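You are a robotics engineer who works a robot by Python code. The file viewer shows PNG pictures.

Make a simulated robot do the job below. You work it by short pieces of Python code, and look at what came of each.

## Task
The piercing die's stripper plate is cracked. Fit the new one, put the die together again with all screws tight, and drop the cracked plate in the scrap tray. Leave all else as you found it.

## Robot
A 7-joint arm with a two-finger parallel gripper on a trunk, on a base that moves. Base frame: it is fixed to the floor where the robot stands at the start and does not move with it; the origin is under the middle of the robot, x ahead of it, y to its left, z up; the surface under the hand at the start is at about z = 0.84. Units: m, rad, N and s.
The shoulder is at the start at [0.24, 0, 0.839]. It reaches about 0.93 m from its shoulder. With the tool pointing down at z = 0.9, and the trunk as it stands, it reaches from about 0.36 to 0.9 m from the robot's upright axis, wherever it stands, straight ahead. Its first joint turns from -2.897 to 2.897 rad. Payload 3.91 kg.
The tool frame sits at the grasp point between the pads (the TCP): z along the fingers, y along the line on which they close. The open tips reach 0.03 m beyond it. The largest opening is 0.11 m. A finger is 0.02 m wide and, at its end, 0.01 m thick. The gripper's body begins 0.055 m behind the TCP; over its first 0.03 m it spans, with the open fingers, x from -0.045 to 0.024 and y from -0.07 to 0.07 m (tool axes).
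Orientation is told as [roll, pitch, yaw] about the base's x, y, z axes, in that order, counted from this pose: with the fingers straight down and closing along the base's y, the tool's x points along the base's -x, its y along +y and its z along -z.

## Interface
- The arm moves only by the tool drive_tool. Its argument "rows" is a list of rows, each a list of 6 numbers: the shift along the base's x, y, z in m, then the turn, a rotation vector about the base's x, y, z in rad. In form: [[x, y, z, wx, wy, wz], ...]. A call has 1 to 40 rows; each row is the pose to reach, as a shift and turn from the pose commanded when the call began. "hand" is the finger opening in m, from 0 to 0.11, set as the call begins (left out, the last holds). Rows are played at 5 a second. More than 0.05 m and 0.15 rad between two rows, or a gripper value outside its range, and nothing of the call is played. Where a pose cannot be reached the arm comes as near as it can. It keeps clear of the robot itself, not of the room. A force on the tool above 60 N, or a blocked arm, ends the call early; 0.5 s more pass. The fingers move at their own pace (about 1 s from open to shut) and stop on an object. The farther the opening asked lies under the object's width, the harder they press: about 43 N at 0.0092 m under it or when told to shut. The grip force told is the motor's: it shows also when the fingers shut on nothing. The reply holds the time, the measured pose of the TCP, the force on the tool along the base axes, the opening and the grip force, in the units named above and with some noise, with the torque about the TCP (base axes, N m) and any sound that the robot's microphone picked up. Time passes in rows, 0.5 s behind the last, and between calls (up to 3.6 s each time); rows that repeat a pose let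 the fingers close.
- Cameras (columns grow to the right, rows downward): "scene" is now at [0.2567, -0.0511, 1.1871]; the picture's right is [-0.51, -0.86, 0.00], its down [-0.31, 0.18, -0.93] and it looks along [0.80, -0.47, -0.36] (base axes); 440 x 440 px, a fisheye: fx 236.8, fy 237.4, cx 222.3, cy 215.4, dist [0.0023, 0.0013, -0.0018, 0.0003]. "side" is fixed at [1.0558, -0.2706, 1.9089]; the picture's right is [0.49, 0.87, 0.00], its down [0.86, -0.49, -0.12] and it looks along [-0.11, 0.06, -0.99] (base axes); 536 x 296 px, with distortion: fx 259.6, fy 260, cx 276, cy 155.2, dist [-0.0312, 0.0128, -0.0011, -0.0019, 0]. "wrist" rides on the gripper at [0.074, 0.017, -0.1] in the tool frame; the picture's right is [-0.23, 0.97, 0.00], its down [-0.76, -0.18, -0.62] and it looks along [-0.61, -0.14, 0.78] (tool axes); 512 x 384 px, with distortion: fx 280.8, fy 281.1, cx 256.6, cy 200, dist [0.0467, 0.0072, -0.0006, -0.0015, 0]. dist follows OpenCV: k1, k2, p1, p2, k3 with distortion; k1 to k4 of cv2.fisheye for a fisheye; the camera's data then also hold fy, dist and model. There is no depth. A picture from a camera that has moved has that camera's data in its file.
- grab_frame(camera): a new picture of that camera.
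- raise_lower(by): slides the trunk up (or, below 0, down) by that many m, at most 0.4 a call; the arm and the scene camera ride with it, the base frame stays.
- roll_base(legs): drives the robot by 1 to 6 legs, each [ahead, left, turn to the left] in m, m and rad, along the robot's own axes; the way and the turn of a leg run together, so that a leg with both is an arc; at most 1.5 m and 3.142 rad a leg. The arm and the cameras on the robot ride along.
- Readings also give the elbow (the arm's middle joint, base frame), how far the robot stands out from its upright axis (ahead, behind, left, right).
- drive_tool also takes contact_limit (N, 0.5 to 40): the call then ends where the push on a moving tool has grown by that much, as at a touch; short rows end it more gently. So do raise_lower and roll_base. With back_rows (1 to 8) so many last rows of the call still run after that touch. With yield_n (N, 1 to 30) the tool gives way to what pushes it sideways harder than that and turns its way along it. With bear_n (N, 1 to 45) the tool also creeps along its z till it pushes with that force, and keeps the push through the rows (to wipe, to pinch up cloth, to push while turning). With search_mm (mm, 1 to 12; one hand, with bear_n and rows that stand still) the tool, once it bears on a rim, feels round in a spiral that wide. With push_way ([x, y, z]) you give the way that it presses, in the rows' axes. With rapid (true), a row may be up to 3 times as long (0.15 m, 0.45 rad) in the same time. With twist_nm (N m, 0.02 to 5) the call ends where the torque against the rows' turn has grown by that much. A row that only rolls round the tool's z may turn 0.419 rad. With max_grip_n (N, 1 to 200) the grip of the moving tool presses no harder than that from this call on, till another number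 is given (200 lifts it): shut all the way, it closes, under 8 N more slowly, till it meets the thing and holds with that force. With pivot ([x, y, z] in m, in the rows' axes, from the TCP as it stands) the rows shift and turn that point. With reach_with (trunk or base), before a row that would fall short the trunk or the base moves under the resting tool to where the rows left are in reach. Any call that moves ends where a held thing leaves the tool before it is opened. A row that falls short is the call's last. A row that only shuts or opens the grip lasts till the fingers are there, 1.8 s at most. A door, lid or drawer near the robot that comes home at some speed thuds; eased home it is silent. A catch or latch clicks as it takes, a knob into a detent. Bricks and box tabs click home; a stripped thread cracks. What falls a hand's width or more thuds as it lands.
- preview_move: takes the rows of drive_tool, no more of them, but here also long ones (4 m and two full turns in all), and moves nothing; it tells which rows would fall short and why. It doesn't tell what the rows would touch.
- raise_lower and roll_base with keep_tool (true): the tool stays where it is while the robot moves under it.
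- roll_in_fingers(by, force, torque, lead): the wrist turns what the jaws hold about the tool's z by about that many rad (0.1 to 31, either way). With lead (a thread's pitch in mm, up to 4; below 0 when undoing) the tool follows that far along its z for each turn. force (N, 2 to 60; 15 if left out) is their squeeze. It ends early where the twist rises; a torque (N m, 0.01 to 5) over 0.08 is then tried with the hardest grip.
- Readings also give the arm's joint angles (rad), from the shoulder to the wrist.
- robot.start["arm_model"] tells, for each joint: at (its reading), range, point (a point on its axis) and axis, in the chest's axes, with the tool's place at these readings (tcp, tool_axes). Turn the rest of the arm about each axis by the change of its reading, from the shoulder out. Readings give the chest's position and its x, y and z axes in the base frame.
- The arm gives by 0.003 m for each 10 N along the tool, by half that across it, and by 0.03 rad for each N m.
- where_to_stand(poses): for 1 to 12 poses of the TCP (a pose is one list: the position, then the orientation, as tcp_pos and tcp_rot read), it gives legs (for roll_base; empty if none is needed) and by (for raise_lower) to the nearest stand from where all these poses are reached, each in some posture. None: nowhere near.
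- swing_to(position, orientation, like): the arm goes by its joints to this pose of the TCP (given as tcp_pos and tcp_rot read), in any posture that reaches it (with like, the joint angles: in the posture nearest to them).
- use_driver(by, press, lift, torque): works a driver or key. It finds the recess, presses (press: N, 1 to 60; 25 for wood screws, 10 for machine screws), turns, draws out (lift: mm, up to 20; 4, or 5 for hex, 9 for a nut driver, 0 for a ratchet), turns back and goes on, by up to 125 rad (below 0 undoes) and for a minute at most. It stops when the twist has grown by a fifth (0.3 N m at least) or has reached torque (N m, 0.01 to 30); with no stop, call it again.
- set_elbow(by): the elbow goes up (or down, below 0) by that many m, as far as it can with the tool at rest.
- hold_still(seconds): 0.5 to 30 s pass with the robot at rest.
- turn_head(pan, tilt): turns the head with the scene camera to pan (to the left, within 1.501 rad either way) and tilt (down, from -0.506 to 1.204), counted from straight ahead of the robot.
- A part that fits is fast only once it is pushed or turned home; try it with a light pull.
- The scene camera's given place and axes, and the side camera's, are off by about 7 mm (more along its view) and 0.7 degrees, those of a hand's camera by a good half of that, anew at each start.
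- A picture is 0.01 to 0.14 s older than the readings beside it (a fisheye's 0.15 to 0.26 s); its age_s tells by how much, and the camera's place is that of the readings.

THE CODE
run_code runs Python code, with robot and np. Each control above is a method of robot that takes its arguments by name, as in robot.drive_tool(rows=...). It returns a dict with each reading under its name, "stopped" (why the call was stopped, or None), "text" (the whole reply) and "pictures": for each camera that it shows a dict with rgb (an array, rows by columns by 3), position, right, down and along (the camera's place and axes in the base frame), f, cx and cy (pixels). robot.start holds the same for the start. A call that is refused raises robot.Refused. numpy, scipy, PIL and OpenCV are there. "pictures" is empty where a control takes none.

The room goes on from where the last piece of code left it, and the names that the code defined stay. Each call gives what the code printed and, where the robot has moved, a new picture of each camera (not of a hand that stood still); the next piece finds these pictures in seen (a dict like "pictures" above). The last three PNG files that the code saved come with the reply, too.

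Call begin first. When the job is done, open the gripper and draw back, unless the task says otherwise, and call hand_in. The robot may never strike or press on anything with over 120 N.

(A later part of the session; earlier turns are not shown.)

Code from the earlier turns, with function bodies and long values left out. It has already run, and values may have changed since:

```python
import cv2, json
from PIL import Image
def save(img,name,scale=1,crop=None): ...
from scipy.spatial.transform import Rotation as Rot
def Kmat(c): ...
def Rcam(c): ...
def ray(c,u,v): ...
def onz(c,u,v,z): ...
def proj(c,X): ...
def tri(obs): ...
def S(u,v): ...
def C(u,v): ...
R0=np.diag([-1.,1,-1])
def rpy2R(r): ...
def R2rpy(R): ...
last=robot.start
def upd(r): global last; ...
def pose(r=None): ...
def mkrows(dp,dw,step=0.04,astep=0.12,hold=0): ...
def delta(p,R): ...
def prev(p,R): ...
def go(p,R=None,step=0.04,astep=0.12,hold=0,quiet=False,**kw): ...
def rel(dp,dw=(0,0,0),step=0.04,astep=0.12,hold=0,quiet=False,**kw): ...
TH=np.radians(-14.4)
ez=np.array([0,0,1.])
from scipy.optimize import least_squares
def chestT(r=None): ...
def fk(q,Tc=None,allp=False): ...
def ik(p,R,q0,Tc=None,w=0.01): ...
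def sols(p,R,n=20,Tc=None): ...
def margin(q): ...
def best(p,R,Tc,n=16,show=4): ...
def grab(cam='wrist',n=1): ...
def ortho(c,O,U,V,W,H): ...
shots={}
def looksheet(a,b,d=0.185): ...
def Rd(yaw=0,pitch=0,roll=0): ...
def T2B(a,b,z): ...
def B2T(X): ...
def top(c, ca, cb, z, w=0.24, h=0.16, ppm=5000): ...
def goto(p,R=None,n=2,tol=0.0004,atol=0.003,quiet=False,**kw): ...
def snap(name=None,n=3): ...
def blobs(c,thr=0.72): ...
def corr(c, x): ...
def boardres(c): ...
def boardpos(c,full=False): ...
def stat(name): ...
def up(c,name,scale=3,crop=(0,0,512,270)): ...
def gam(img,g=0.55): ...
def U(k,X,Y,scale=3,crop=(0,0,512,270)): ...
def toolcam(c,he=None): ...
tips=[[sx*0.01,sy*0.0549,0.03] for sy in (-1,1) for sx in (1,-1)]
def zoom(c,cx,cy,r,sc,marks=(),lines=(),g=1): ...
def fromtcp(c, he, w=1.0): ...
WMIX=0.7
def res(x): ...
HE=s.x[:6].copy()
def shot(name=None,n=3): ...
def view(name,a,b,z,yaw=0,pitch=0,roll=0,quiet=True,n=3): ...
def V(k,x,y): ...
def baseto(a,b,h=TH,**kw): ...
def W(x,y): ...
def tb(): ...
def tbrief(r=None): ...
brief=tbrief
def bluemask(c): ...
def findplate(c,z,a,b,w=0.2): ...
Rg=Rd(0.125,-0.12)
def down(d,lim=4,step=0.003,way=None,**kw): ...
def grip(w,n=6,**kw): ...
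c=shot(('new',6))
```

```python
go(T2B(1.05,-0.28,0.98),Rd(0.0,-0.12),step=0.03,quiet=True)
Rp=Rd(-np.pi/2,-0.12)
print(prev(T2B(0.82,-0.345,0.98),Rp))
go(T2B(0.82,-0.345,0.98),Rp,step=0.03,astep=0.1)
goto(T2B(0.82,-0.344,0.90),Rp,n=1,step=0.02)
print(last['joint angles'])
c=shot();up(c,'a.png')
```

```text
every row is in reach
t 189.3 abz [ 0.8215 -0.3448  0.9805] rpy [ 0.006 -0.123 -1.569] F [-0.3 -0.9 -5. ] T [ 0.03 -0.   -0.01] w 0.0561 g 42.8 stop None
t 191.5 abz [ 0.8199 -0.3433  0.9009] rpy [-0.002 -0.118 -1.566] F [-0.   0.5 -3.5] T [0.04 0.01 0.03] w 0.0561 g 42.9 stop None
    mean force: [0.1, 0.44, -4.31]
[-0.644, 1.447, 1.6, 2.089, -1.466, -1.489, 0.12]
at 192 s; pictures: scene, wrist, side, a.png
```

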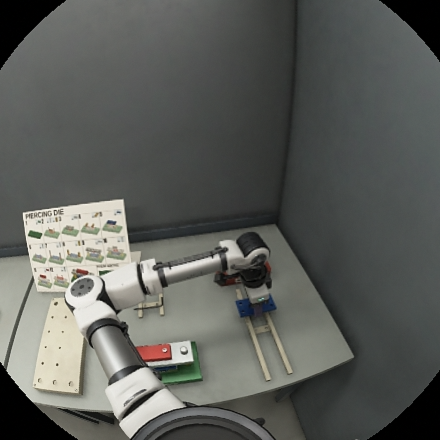

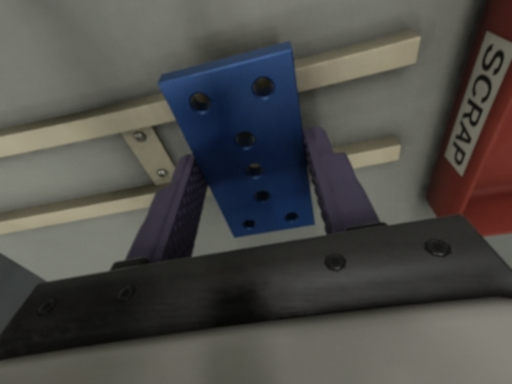

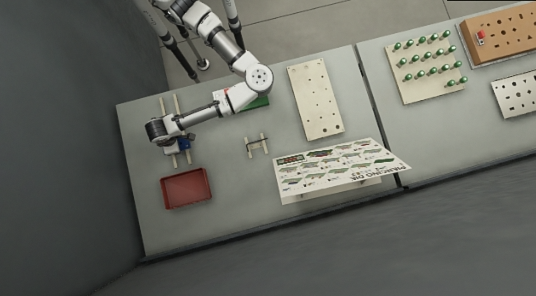

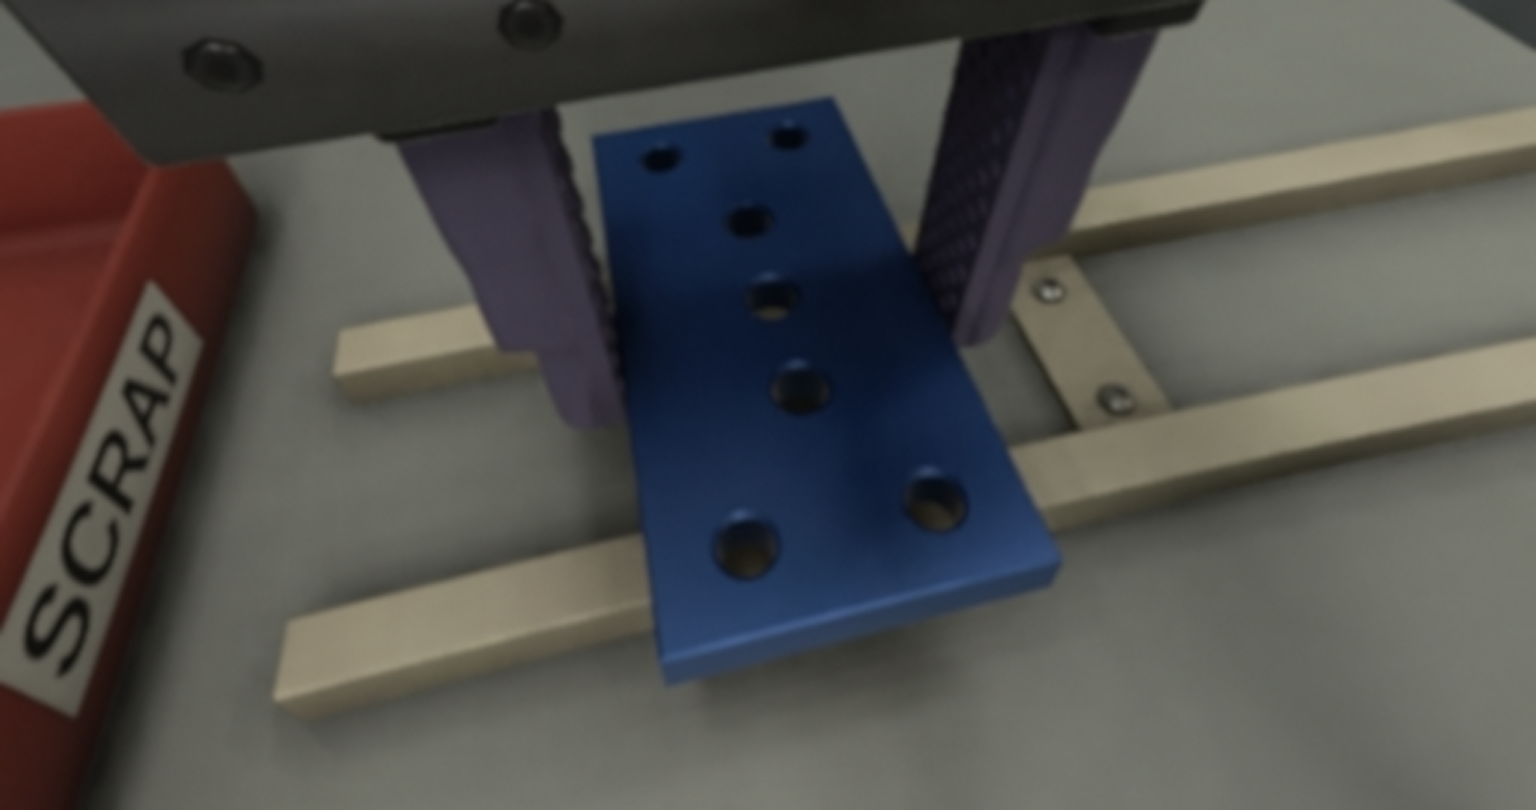

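```python
down(0.024,5,0.002)
upd(robot.hold_still(seconds=0.6));brief()
grip(0.08,5)
rel([0,0,0.04],step=0.02,hold=1,quiet=True)
view(('newr',0),0.82,-0.35,0.94,-np.pi/2)
view(('newr',1),0.82,-0.35,0.94,0)
view(('tray',0),0.97,-0.355,1.0,0)
view(('tray',1),1.0,-0.33,1.0,-np.pi/2)
up(shots[('newr',1)],'a.png');up(shots[('tray',0)],'b.png');up(shots[('tray',1)],'c.png')
```

```text
t 193.9 abz [ 0.8204 -0.3446  0.8837] rpy [-0.003 -0.118 -1.567] F [-0.6  0.3 -2.6] T [-0.03  0.01 -0.02] w 0.0561 g 42.8 stop stopped in row 9: the force on the tool changed by as much as was asked; the commanded pose now lies on the row's line, as far along as the tool got
t 194.5 abz [ 0.8204 -0.3446  0.8837] rpy [-0.003 -0.118 -1.567] F [ 0.5  0.5 -2. ] T [-0.02  0.05 -0.05] w 0.0561 g 43.9 stop None
    mean force: [0.36, 0.9, -2.8]
t 195.8 abz [ 0.8201 -0.3449  0.8839] rpy [ 0.001 -0.119 -1.568] F [-0.  -0.2  1. ] T [-0.01  0.03  0.04] w 0.0798 g 0.0 stop None
    mean force: [0.06, 0.2, -0.32]
at 207 s; pictures: scene, wrist, side, a.png, b.png, c.png
```

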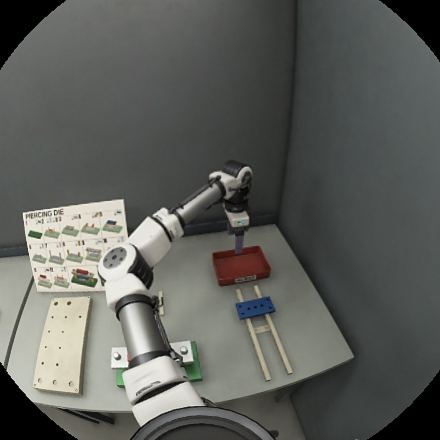

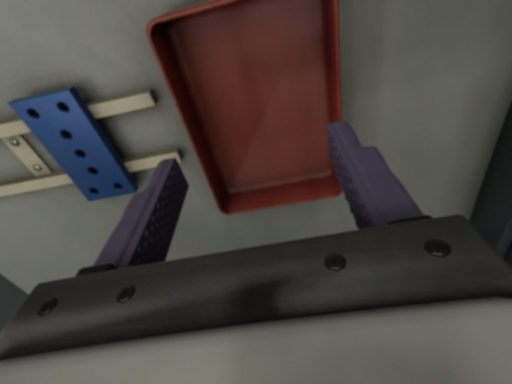

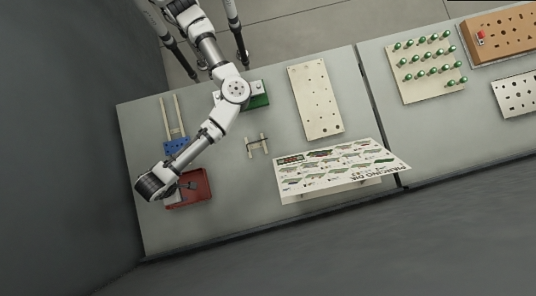

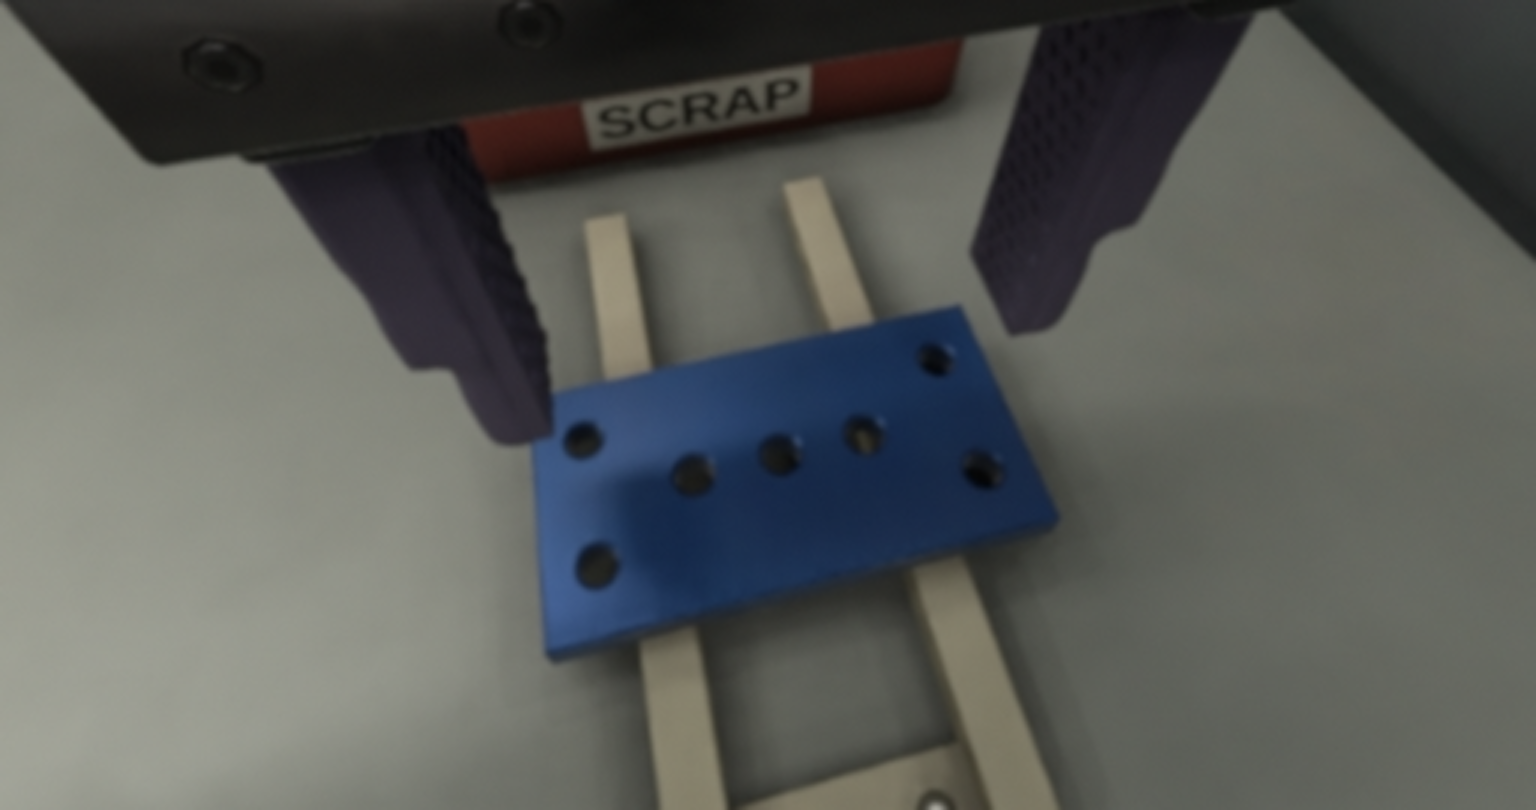

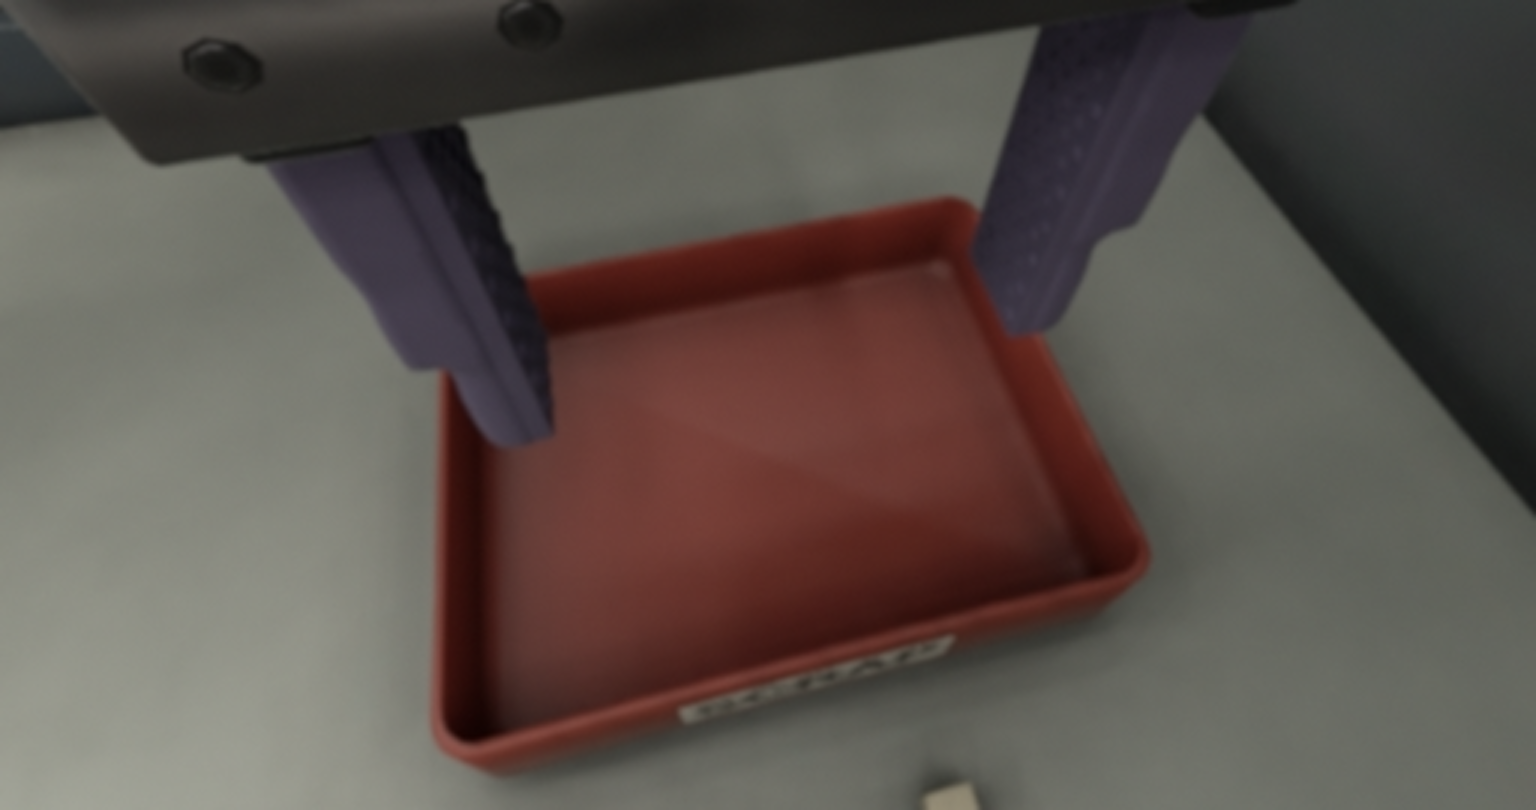

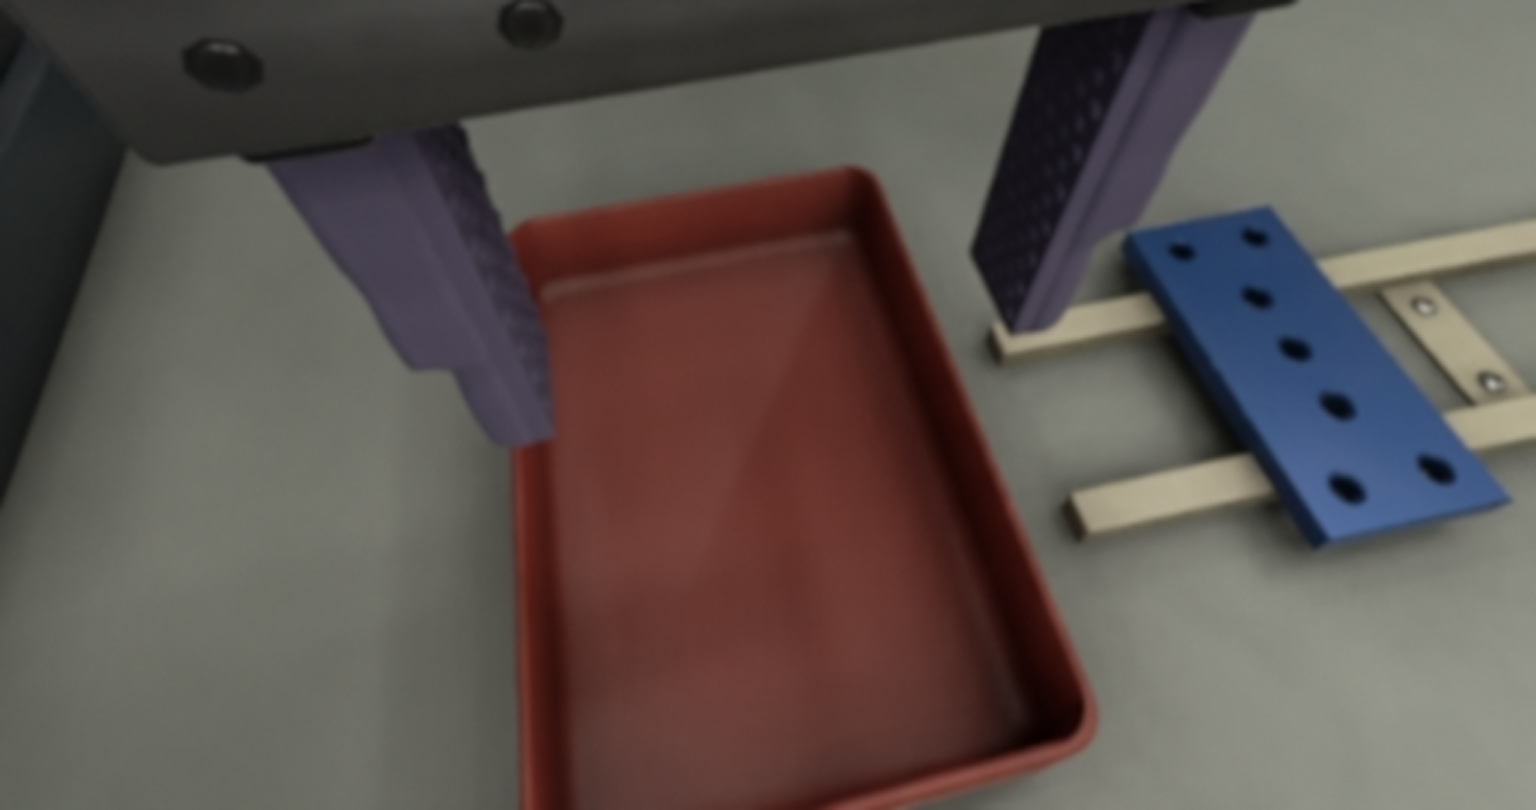

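```python
t0,t1=('tray',0),('tray',1)
for k,v in {'FL':[U(t0,446,745),U(t1,1088,738)],'FR':[U(t0,1143,566),U(t1,866,170)],'BR':[U(t0,966,201),U(t1,518,226)]}.items():
    X,e=tri(v);print(k,B2T(X),e)
ims=[top(shots[k],1.0,-0.355,0.879,0.22,0.17,3000) for k in (t0,t1)]
im2=[]
for k in (('newr',0),('newr',1)):
    d=dict(shots[k]);d['rgb']=gam(d['rgb'],0.6);im2.append(top(d,0.82,-0.35,0.862,0.132,0.08,5000));print(findplate(shots[k],0.862,0.82,-0.35))
Image.fromarray(np.vstack([np.hstack(ims),np.hstack(im2)])).save('a.png')
go(T2B(0.85,-0.15,1.08),Rd(-np.pi/2),hold=1)
baseto(0.12,-0.13)
```

```text
FL [ 0.9396 -0.2684  0.8763] [array([ 1., -1.]), array([1.1, 0.9])]
FR [ 0.938  -0.4421  0.8792] [array([ 0.1, -0.2]), array([0.1, 0.1])]
BR [ 1.0606 -0.4439  0.8791] [array([ 0.2, -0.3]), array([0.2, 0.3])]
(array([ 0.8204, -0.3511]), 55.30733871459961, 108.77812194824219, 89.54886627197266)
(array([ 0.8196, -0.3522]), 56.0, 108.25, 90.0)
t 208.7 abz [ 0.8456 -0.15    1.0807] rpy [ 0.002 -0.004 -1.573] F [-0.4 -0.3  0.1] T [0.   0.02 0.  ] w 0.0798 g 0.0 stop None
time_s: 210.2
tcp_pos: [0.7143, -0.3185, 1.0809]
tcp_rot: [0.002, -0.003, -1.825]
contact_force: [-0.8, 1.0, 0.2]
torque: [0.0, 0.04, 0.01]
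width: 0.0798
grip_force: 0.0
joint angles: [-1.061, 1.772, 1.288, 2.035, -1.88, -1.723, 0.543]
elbow: [0.5816, 0.0121, 1.2194]
trunk travel left (down, up): [-0.654, 0.029]
robot x, y, heading: [0.0822, -0.1588, -0.256]
stands out: [0.709, 0.34, 0.356, 0.34]
chest position: [0.218, -0.1922, 1.1381]
chest axes: [[0.9676, -0.2523, -0.0003], [0.2523, 0.9676, 0.0], [0.0003, -0.0001, 1.0]]
head pan, tilt: [-0.201, 0.602]
base in table frame [ 0.1191 -0.1334  0.    ] -0.004672587712816534
at 210 s; pictures: scene, wrist, side, a.png
```

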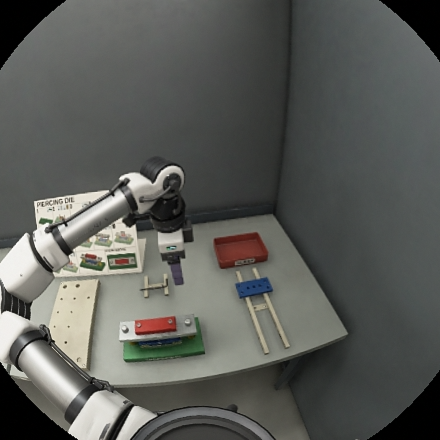

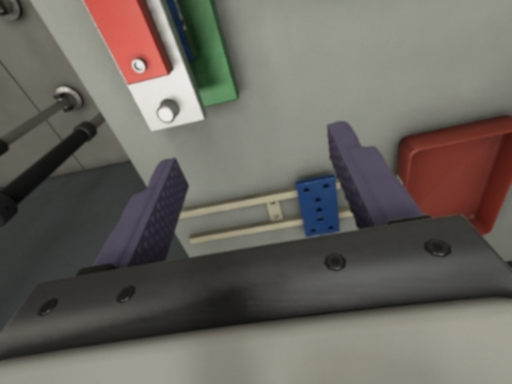

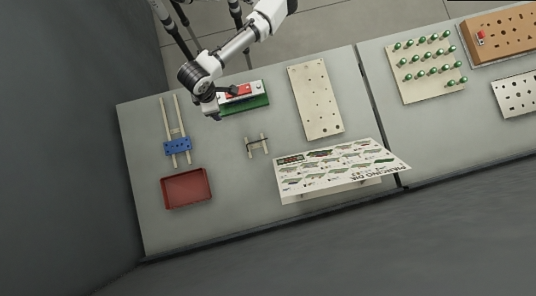

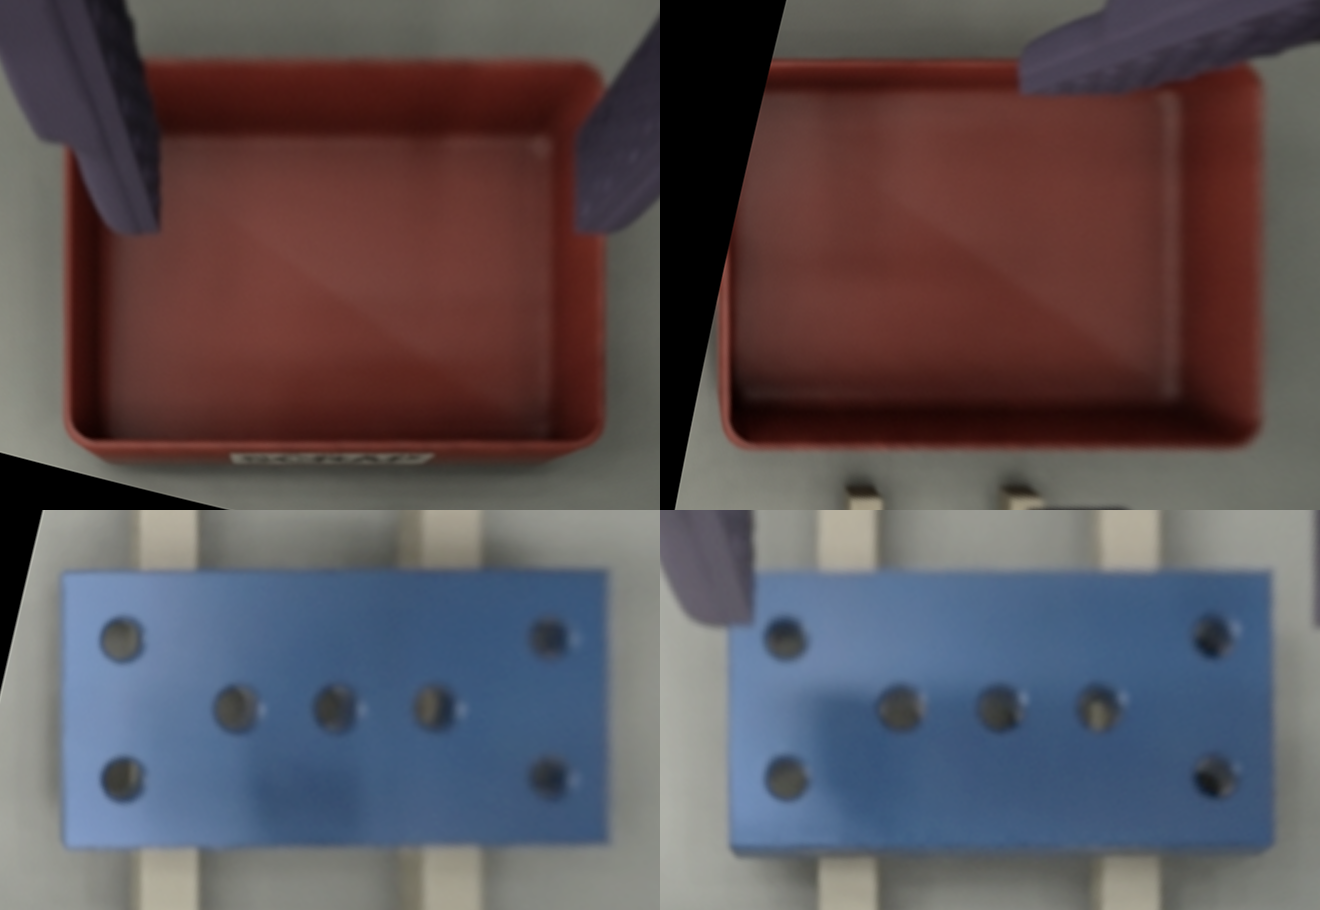

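```python
grip(0.11,3)
A0,B0=0.692,-0.049
vs=[(0,0,1.02,-np.pi/2,0),(0,0.04,1.03,-np.pi/2,-0.15),(0,0,1.02,-2.4,0),(0.01,0,1.02,-3.1,0),(0,0,1.02,-0.8,0),(0,0,1.02,0,0),(-0.03,0,1.01,0,-0.2),(0,0,1.02,0.8,0),(0,0,1.02,1.4,0)]
for i,(a,b,z,yaw,pi) in enumerate(vs): view(('D',i),A0+a,B0+b,z,yaw,pi)
DV=[('D',i) for i in range(len(vs)) if ('D',i) in shots];print(DV)

def fastproj(c,X):
    Y=(X-np.array(c['position']))@np.array([c['right'],c['down'],c['along']]).T
    x=Y[:,0]/Y[:,2];y=Y[:,1]/Y[:,2];r2=x*x+y*y;d=c['dist'];k=1+d[0]*r2+d[1]*r2**2+d[4]*r2**3
    return np.c_[(x*k+2*d[2]*x*y+d[3]*(r2+2*x*x))*c['f']+c['cx'],(y*k+d[2]*(r2+2*y*y)+2*d[3]*x*y)*c['fy']+c['cy']]
def hitbox(o,X,lo,hi):
    d=X-o
    with np.errstate(divide='ignore',invalid='ignore'):
        t1=(np.array(lo)-o)/d;t2=(np.array(hi)-o)/d
    tn=np.nanmax(np.minimum(t1,t2),1);tf=np.nanmin(np.maximum(t1,t2),1)
    return (tn<tf)&(tf>0)&(tn<1)
def gripvis(c,X,m=0.0025):
    p,R=c['tcp'];o=R.T@(np.array(c['position'])-p);Y=(X-p)@R;w=c.get('width',0.11)/2
    occ=hitbox(o,Y,[-0.01-m,w-m,-0.06],[0.01+m,w+0.012+m,0.03+m])|hitbox(o,Y,[-0.01-m,-w-0.012-m,-0.06],[0.01+m,-w+m,0.03+m])
    occ|=hitbox(o,Y,[-0.012-m,w-m,-0.06],[0.012+m,w+0.02+m,0.012])|hitbox(o,Y,[-0.012-m,-w-0.02-m,-0.06],[0.012+m,-w+m,0.012])
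    uv=fastproj(c,X)
    return ~occ&(uv[:,1]<276-0.155*uv[:,0])&(uv[:,0]>5)&(uv[:,0]<506)&(uv[:,1]>5)
def seg(a,b,n=None,trim=0.06):
    a=np.array(a,float);b=np.array(b,float);n=n or max(4,int(np.linalg.norm(b-a)/0.003))
    t=np.linspace(trim,1-trim,n)[:,None];return a+t*(b-a),np.tile((b-a)/np.linalg.norm(b-a),(n,1))
def circ(cx,cy,z,r,n=20):
    t=np.arange(n)*2*np.pi/n;return np.c_[cx+r*np.cos(t),cy+r*np.sin(t),z+0*t],np.c_[-np.sin(t),np.cos(t),0*t]
def rect(ha,hb,z,na,nb,ca=0,cb=0):
    P_=[(ca+ha,cb+hb),(ca+ha,cb-hb),(ca-ha,cb-hb),(ca-ha,cb+hb)]
    return [seg([*P_[i],z],[*P_[(i+1)%4],z],nb if i%2==0 else na) for i in range(4)]
def edgesearch(c,X,Tn,r=3.0,minc=4):
    uv=fastproj(c,X);t=fastproj(c,X+Tn*1e-4)-uv;t/=np.linalg.norm(t,axis=1)[:,None];n=np.c_[-t[:,1],t[:,0]]
    s=np.arange(-r-0.75,r+0.76,0.25);img=c['rgb'].astype(np.float32);prof=0
    for k in (-1,0,1):
        Q=uv[:,None]+s[None,:,None]*n[:,None]+k*t[:,None]
        prof=prof+cv2.remap(img,Q[...,0].astype(np.float32),Q[...,1].astype(np.float32),cv2.INTER_CUBIC)/3
    g=np.linalg.norm(prof[:,4:]-prof[:,:-4],axis=2);ss=s[2:-2]
    i=np.argmax(g*np.exp(-(ss/(1.5*r))**2),1);ar=np.arange(len(X))
    for _ in range(3):
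        i=np.clip(i,1,len(ss)-2);i=i+np.argmax(np.c_[g[ar,i-1],g[ar,i],g[ar,i+1]],1)-1
    ok=(i>0)&(i<len(ss)-1);i=np.clip(i,1,len(ss)-2)
    y0,y1,y2=g[ar,i-1],g[ar,i],g[ar,i+1];off=np.clip(0.5*(y0-y2)/(y0-2*y1+y2-1e-9),-1,1)*0.25
    return uv+(ss[i]+off)[:,None]*n,n,ok&(y1>minc)
def frame(a,b,yaw,z=0):
    T=np.eye(4);T[:3,:3]=Rot.from_euler('z',TH+yaw).as_matrix();T[:3,3]=T2B(a,b,z);return T
def app(T,X): return X@T[:3,:3].T+T[:3,3]
def tweak(c,d):
    e=dict(c);Rc=np.array([c['right'],c['down'],c['along']]).T;e['position']=np.array(c['position'])+d[:3]
    if len(d)>3: e['right'],e['down'],e['along']=(Rot.from_rotvec(d[3:6]).as_matrix()@Rc).T
    return e
def cat(L): return np.vstack([l[0] for l in L]),np.vstack([l[1] for l in L])
def diemodel(x):
    a,b,yaw,hA,hB,hz,rA,rB,rz,sB,sz,sr,pB,pz,pr,bA,bB,bz=x
    L=rect(hA,hB,hz,10,40)+rect(rA,rB,rz,8,24)+rect(bA,bB,bz,20,40)+[circ(0,sB,sz,sr),circ(0,-sB,sz,sr),circ(0,pB,pz,pr),circ(0,-pB,pz,pr)]
    X,Tn=cat(L);e=0.0004
    boxes=[([-hA+e,-hB+e,hz-0.012],[hA-e,hB-e,hz-e]),([-rA+e,-rB+e,hz],[rA-e,rB-e,rz-e]),([-0.028,-0.055,0.86],[0.028,0.055,0.9])]+[([-0.009,s*pB-0.009,0.86],[0.009,s*pB+0.009,pz-0.003]) for s in (1,-1)]
    return frame(a,b,yaw),X,Tn,boxes
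def visible(c,T,X,boxes):
    o=T[:3,:3].T@(np.array(c['position'])-T[:3,3]);v=gripvis(c,app(T,X))
    for lo,hi in boxes: v&=~hitbox(o,X,lo,hi)
    return v
def drawmodel(c,model,x,sc=3,g=1):
    T,X,Tn,boxes=model(x);v=visible(c,T,X,boxes);uv=fastproj(c,app(T,X))[v]
    im=cv2.resize(gam(c['rgb'][:270],g),None,fx=sc,fy=sc,interpolation=cv2.INTER_CUBIC)
    for u in uv: cv2.circle(im,tuple(np.round(((u+.5)*sc-.5)*16).astype(int)),16,(255,0,255),-1,cv2.LINE_AA,4)
    return im[::-1,::-1].copy()
def fitmodel(cs,model,x0,sig,radii=(4,2.5,1.5),he=False,sp=0.0005,sr=0.0007,verbose=True):
    x0=np.array(x0,float);sig=np.array(sig,float);free=np.nonzero(sig>0)[0];nv=len(cs);nf=len(free)
    y=np.zeros(nf+6*nv+(6 if he else 0))
    def unpack(y):
        x=x0.copy();x[free]+=y[:nf]*sig[free];out=[]
        for i,c in enumerate(cs):
            if he: c=fromtcp(c,HE+y[-6:]*np.r_[[0.003]*3,[0.006]*3],WMIX)
            out.append(tweak(c,y[nf+6*i:nf+6*i+6]*np.r_[[sp]*3,[sr]*3]))
        return x,out
    for r in radii:
        x,cc=unpack(y);T,X,Tn,boxes=model(x);D=[]
        for c in cc:
            v=np.nonzero(visible(c,T,X,boxes))[0]
            q,n,ok=edgesearch(c,app(T,X[v]),Tn[v]@T[:3,:3].T,r);D.append((v[ok],q[ok],n[ok]))
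        def f(y):
            x,cc=unpack(y);T,X,_,_=model(x);XX=app(T,X)
            e=np.concatenate([((fastproj(c,XX[v])-q)*n).sum(1) for c,(v,q,n) in zip(cc,D)])/0.4
            e=np.sign(e)*np.sqrt(np.log1p(e*e))*0.6
            return np.r_[e,y]
        s=least_squares(f,y,max_nfev=25);y=s.x
    x,cc=unpack(y)
    if verbose: print('fit',x,'n',[len(d[0]) for d in D],'cost/pt %.3f'%(2*s.cost/len(s.fun)))
    return (x,cc,HE+y[-6:]*np.r_[[0.003]*3,[0.006]*3]) if he else (x,cc)
x0=[A0,B0,0,0.026,0.0985,0.931,0.0175,0.051,0.9465,0.04,0.9525,0.005,0.0815,0.9445,0.007,0.054,0.107,0.865]
xd,cc,he2=fitmodel([shots[k] for k in DV],diemodel,x0,[0.005,0.005,0.03]+[0.002]*15,radii=(5,3,2,1.5),he=True)
print(HE,he2)
for i,j in enumerate((0,5,3)): Image.fromarray(drawmodel(cc[j],diemodel,xd)).save(f's{i}.png')
```

```text
t 211.6 abz [ 0.7706 -0.1308  1.081 ] rpy [ 0.002 -0.003 -1.574] F [-0.6 -0.4  0.8] T [ 0.06 -0.03  0.01] w 0.11 g 0.1 stop None
    mean force: [0.12, -0.08, 0.1]
[('D', 0), ('D', 1), ('D', 2), ('D', 3), ('D', 4), ('D', 5), ('D', 6), ('D', 7), ('D', 8)]
fit [ 0.6927 -0.0501  0.003   0.0274  0.0995  0.9286  0.0174  0.0518  0.947   0.0401  0.9527  0.0048  0.0823  0.9438  0.0065  0.0541  0.1085  0.8678] n [267, 292, 252, 254, 258, 268, 206, 246, 268] cost/pt 0.223
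[ 0.0013  0.0018 -0.0051 -0.0044  0.0036  0.0029] [ 0.0023  0.0012 -0.0052 -0.0071  0.0022  0.0003]
at 230 s; pictures: scene, wrist, side, s0.png, s1.png, s2.png
```

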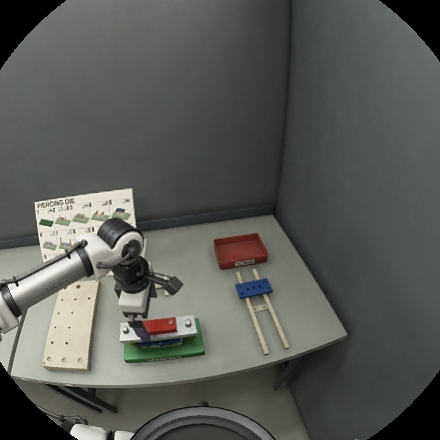

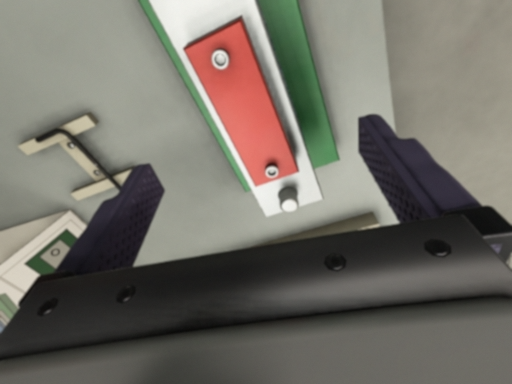

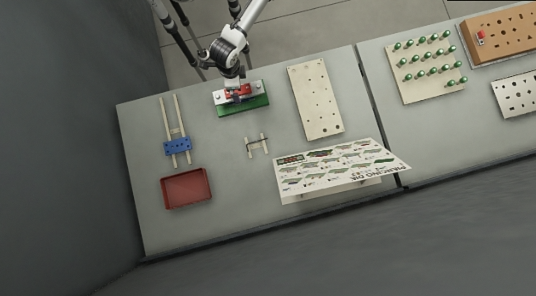

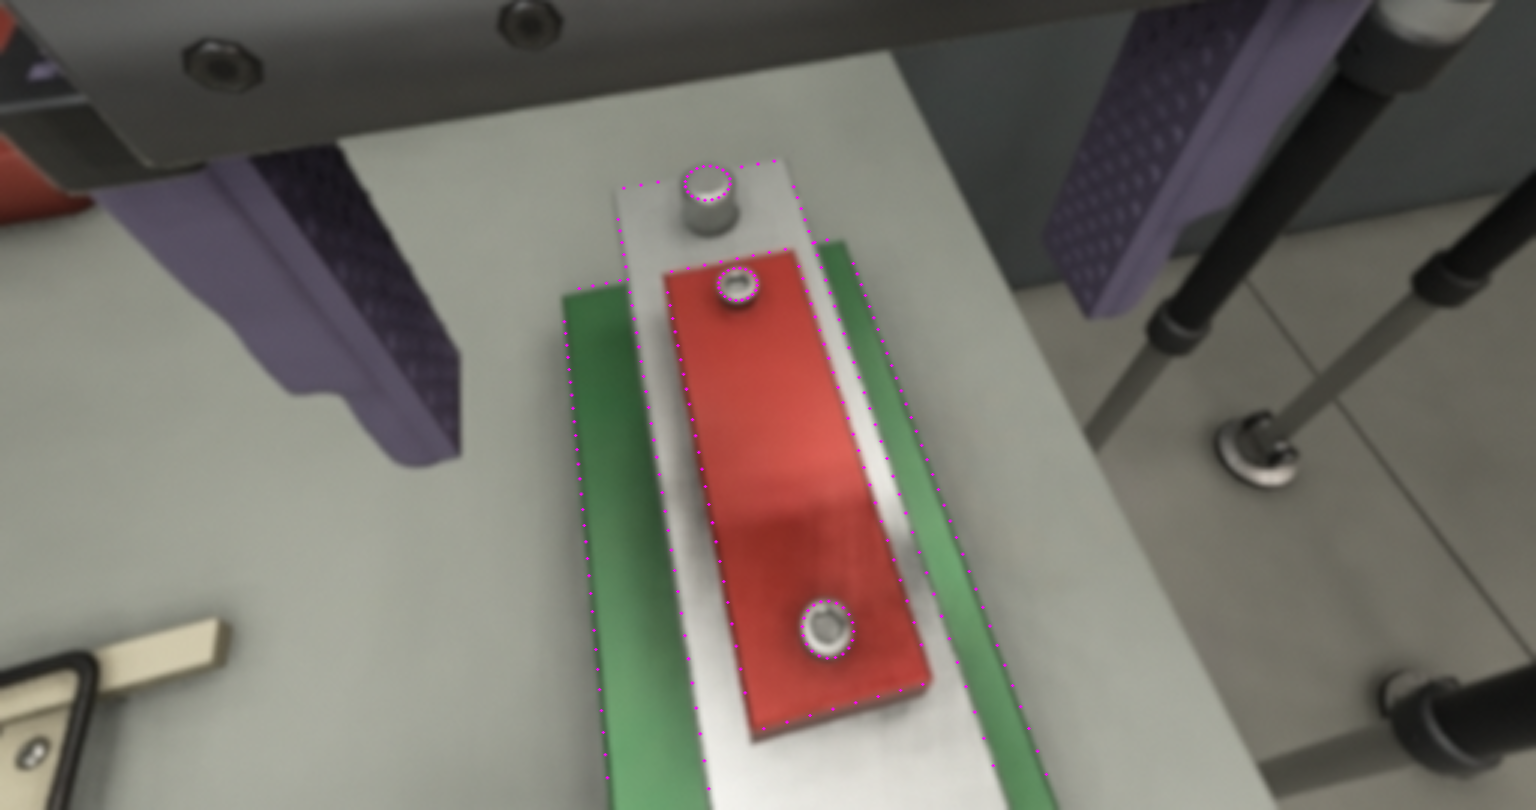

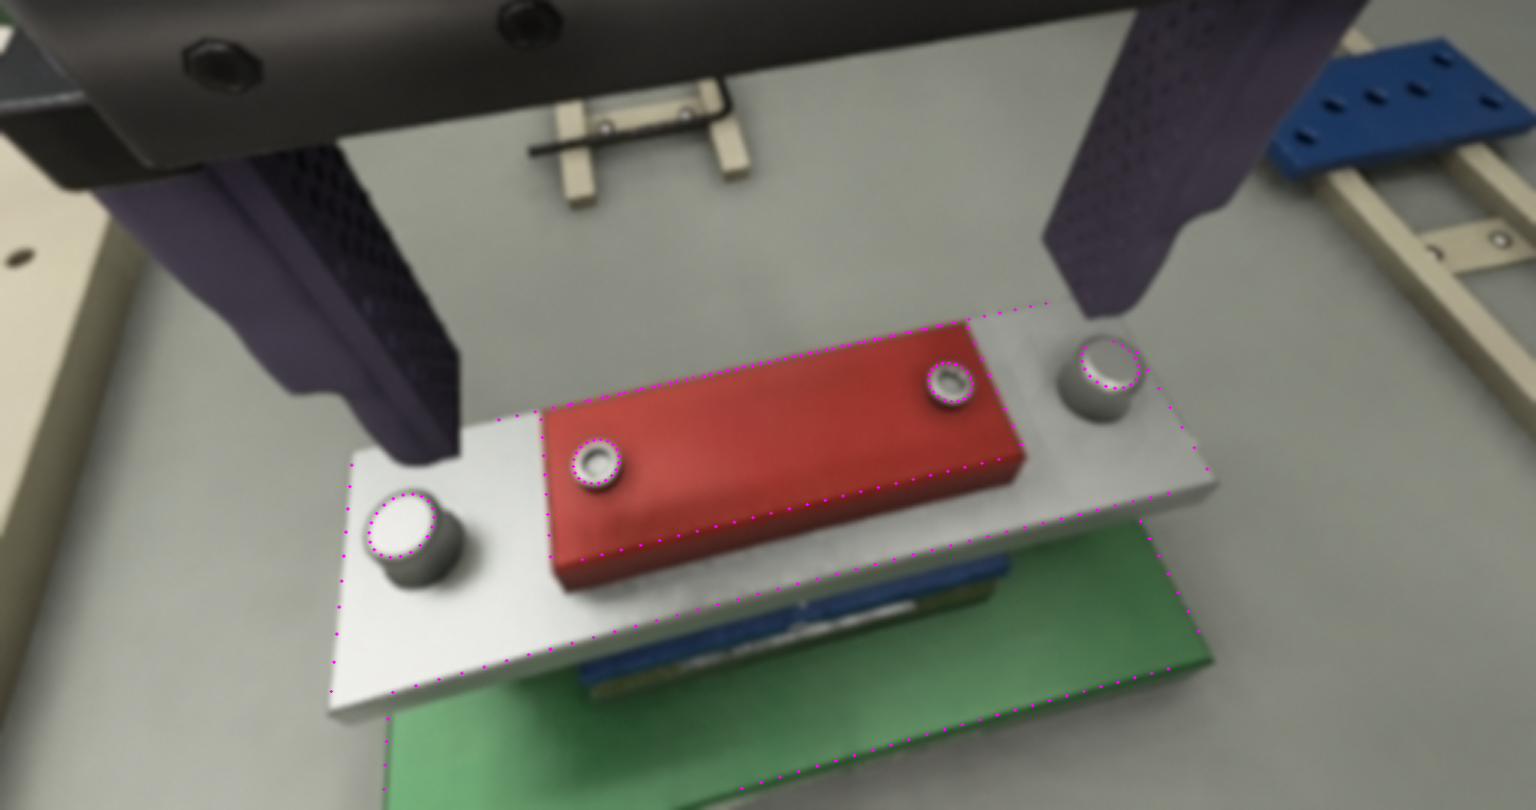

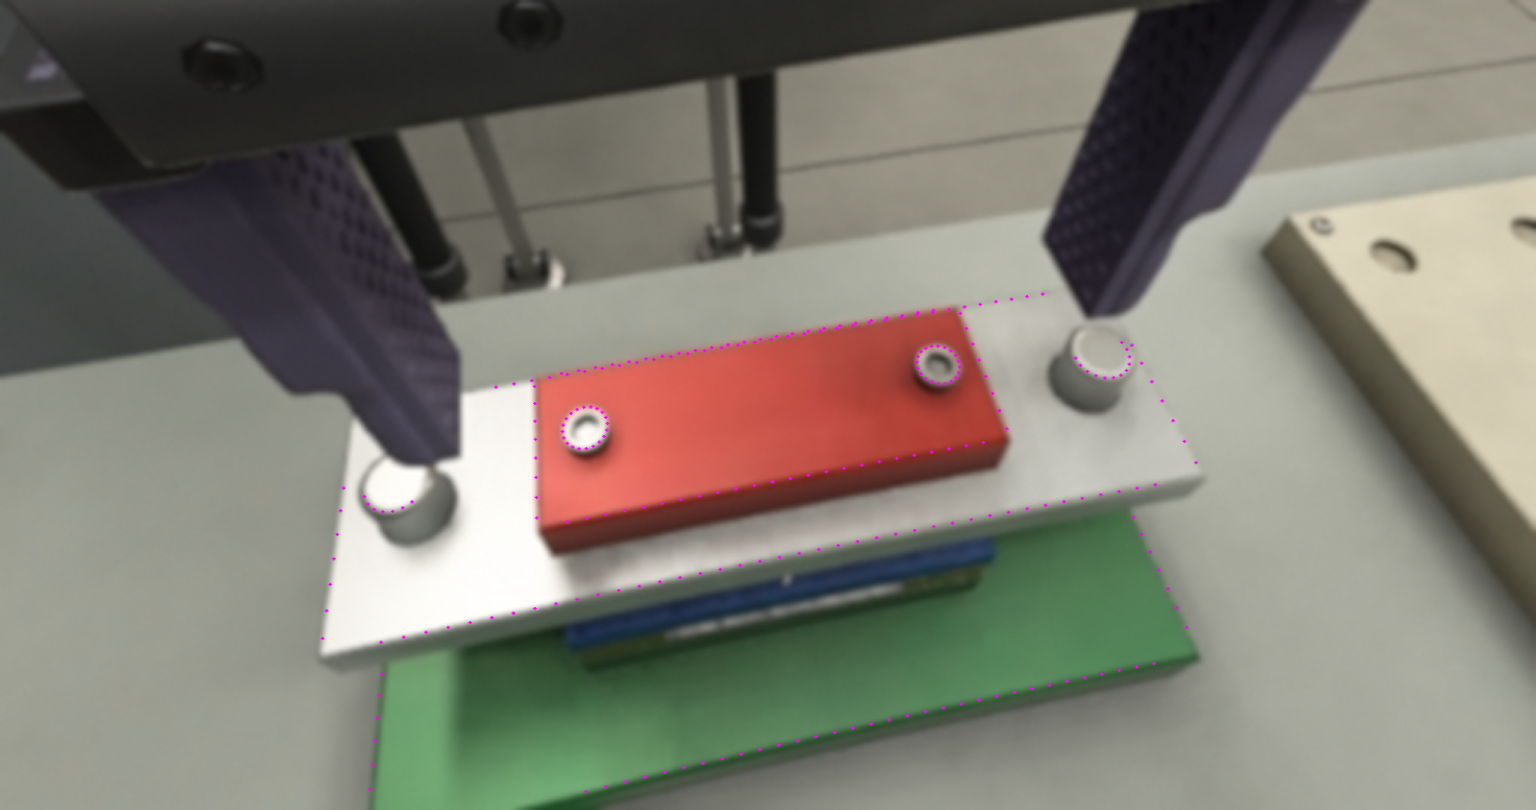

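```python
HE1=HE.copy()
c=shots[('D',0)]
tp=np.array(tips+[[0,0,0.03],[0,0,0.06],[0,0,0.1]])
print(np.c_[proj(toolcam(c,HE1),tp),proj(toolcam(c,he2),tp)])
HE=(HE1+he2)/2
xd,cc=fitmodel([fromtcp(shots[k],HE,WMIX) for k in DV],diemodel,xd,[0.005,0.005,0.03]+[0.002]*15,radii=(2,1.5))
RY=-np.pi/2+xd[2]
go(T2B(xd[0],xd[1],1.02),Rd(0),quiet=True)
goto(T2B(xd[0],xd[1],0.99),Rd(RY),n=1,hand=0.075)
def diefit(c,x=None,sig=None,radii=(4,2,1.5)):
    # the die's place as seen from this very picture, with the tool reading taken as true
    x=xd if x is None else x
    xx,cc=fitmodel([c],diemodel,x,[0]*len(x),radii=radii,sp=0.003,sr=0.002,verbose=False)
    return cc[0]
def truetool(cc):
    tc=toolcam(cc);Rt=np.array([tc['right'],tc['down'],tc['along']]).T;Rc=np.array([cc['right'],cc['down'],cc['along']]).T
    R=Rc@Rt.T;p=np.array(cc['position'])-R@tc['position'];return p,R
def show(p,R): return np.r_[B2T(p),Rot.from_matrix(Rot.from_euler('z',-TH).as_matrix()@R@R0).as_euler('xyz')]
c=shot();c2=diefit(c);print(show(*truetool(c2)));Image.fromarray(drawmodel(c2,diemodel,xd)).save('a.png')
```

```text
[[151.3973 160.2483 150.0987 160.3031]
 [167.0213 188.8162 165.793  188.8155]
 [355.8961 115.9057 354.4665 116.5738]
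 [356.1159 151.0073 354.7417 151.5994]
 [252.9444 155.9667 251.5792 156.2871]
 [253.1807 131.82   252.1237 131.9841]
 [253.406  107.8978 252.6533 107.8909]]
fit [ 0.6927 -0.0502  0.0022  0.0274  0.0995  0.9286  0.0174  0.0518  0.947   0.0401  0.9528  0.0048  0.0823  0.9439  0.0065  0.0541  0.1087  0.8674] n [267, 293, 252, 253, 260, 267, 206, 244, 264] cost/pt 0.223
t 237.4 abz [ 0.6913 -0.048   0.9908] rpy [ 0.    -0.008 -1.566] F [0.6 0.5 0.4] T [-0.01 -0.    0.02] w 0.0749 g 0.1 stop None
    mean force: [-0.02, 0.15, 0.05]
[ 0.6922 -0.0487  0.99   -0.0013 -0.0091 -1.5652]
at 237 s; pictures: scene, wrist, side, a.png
```

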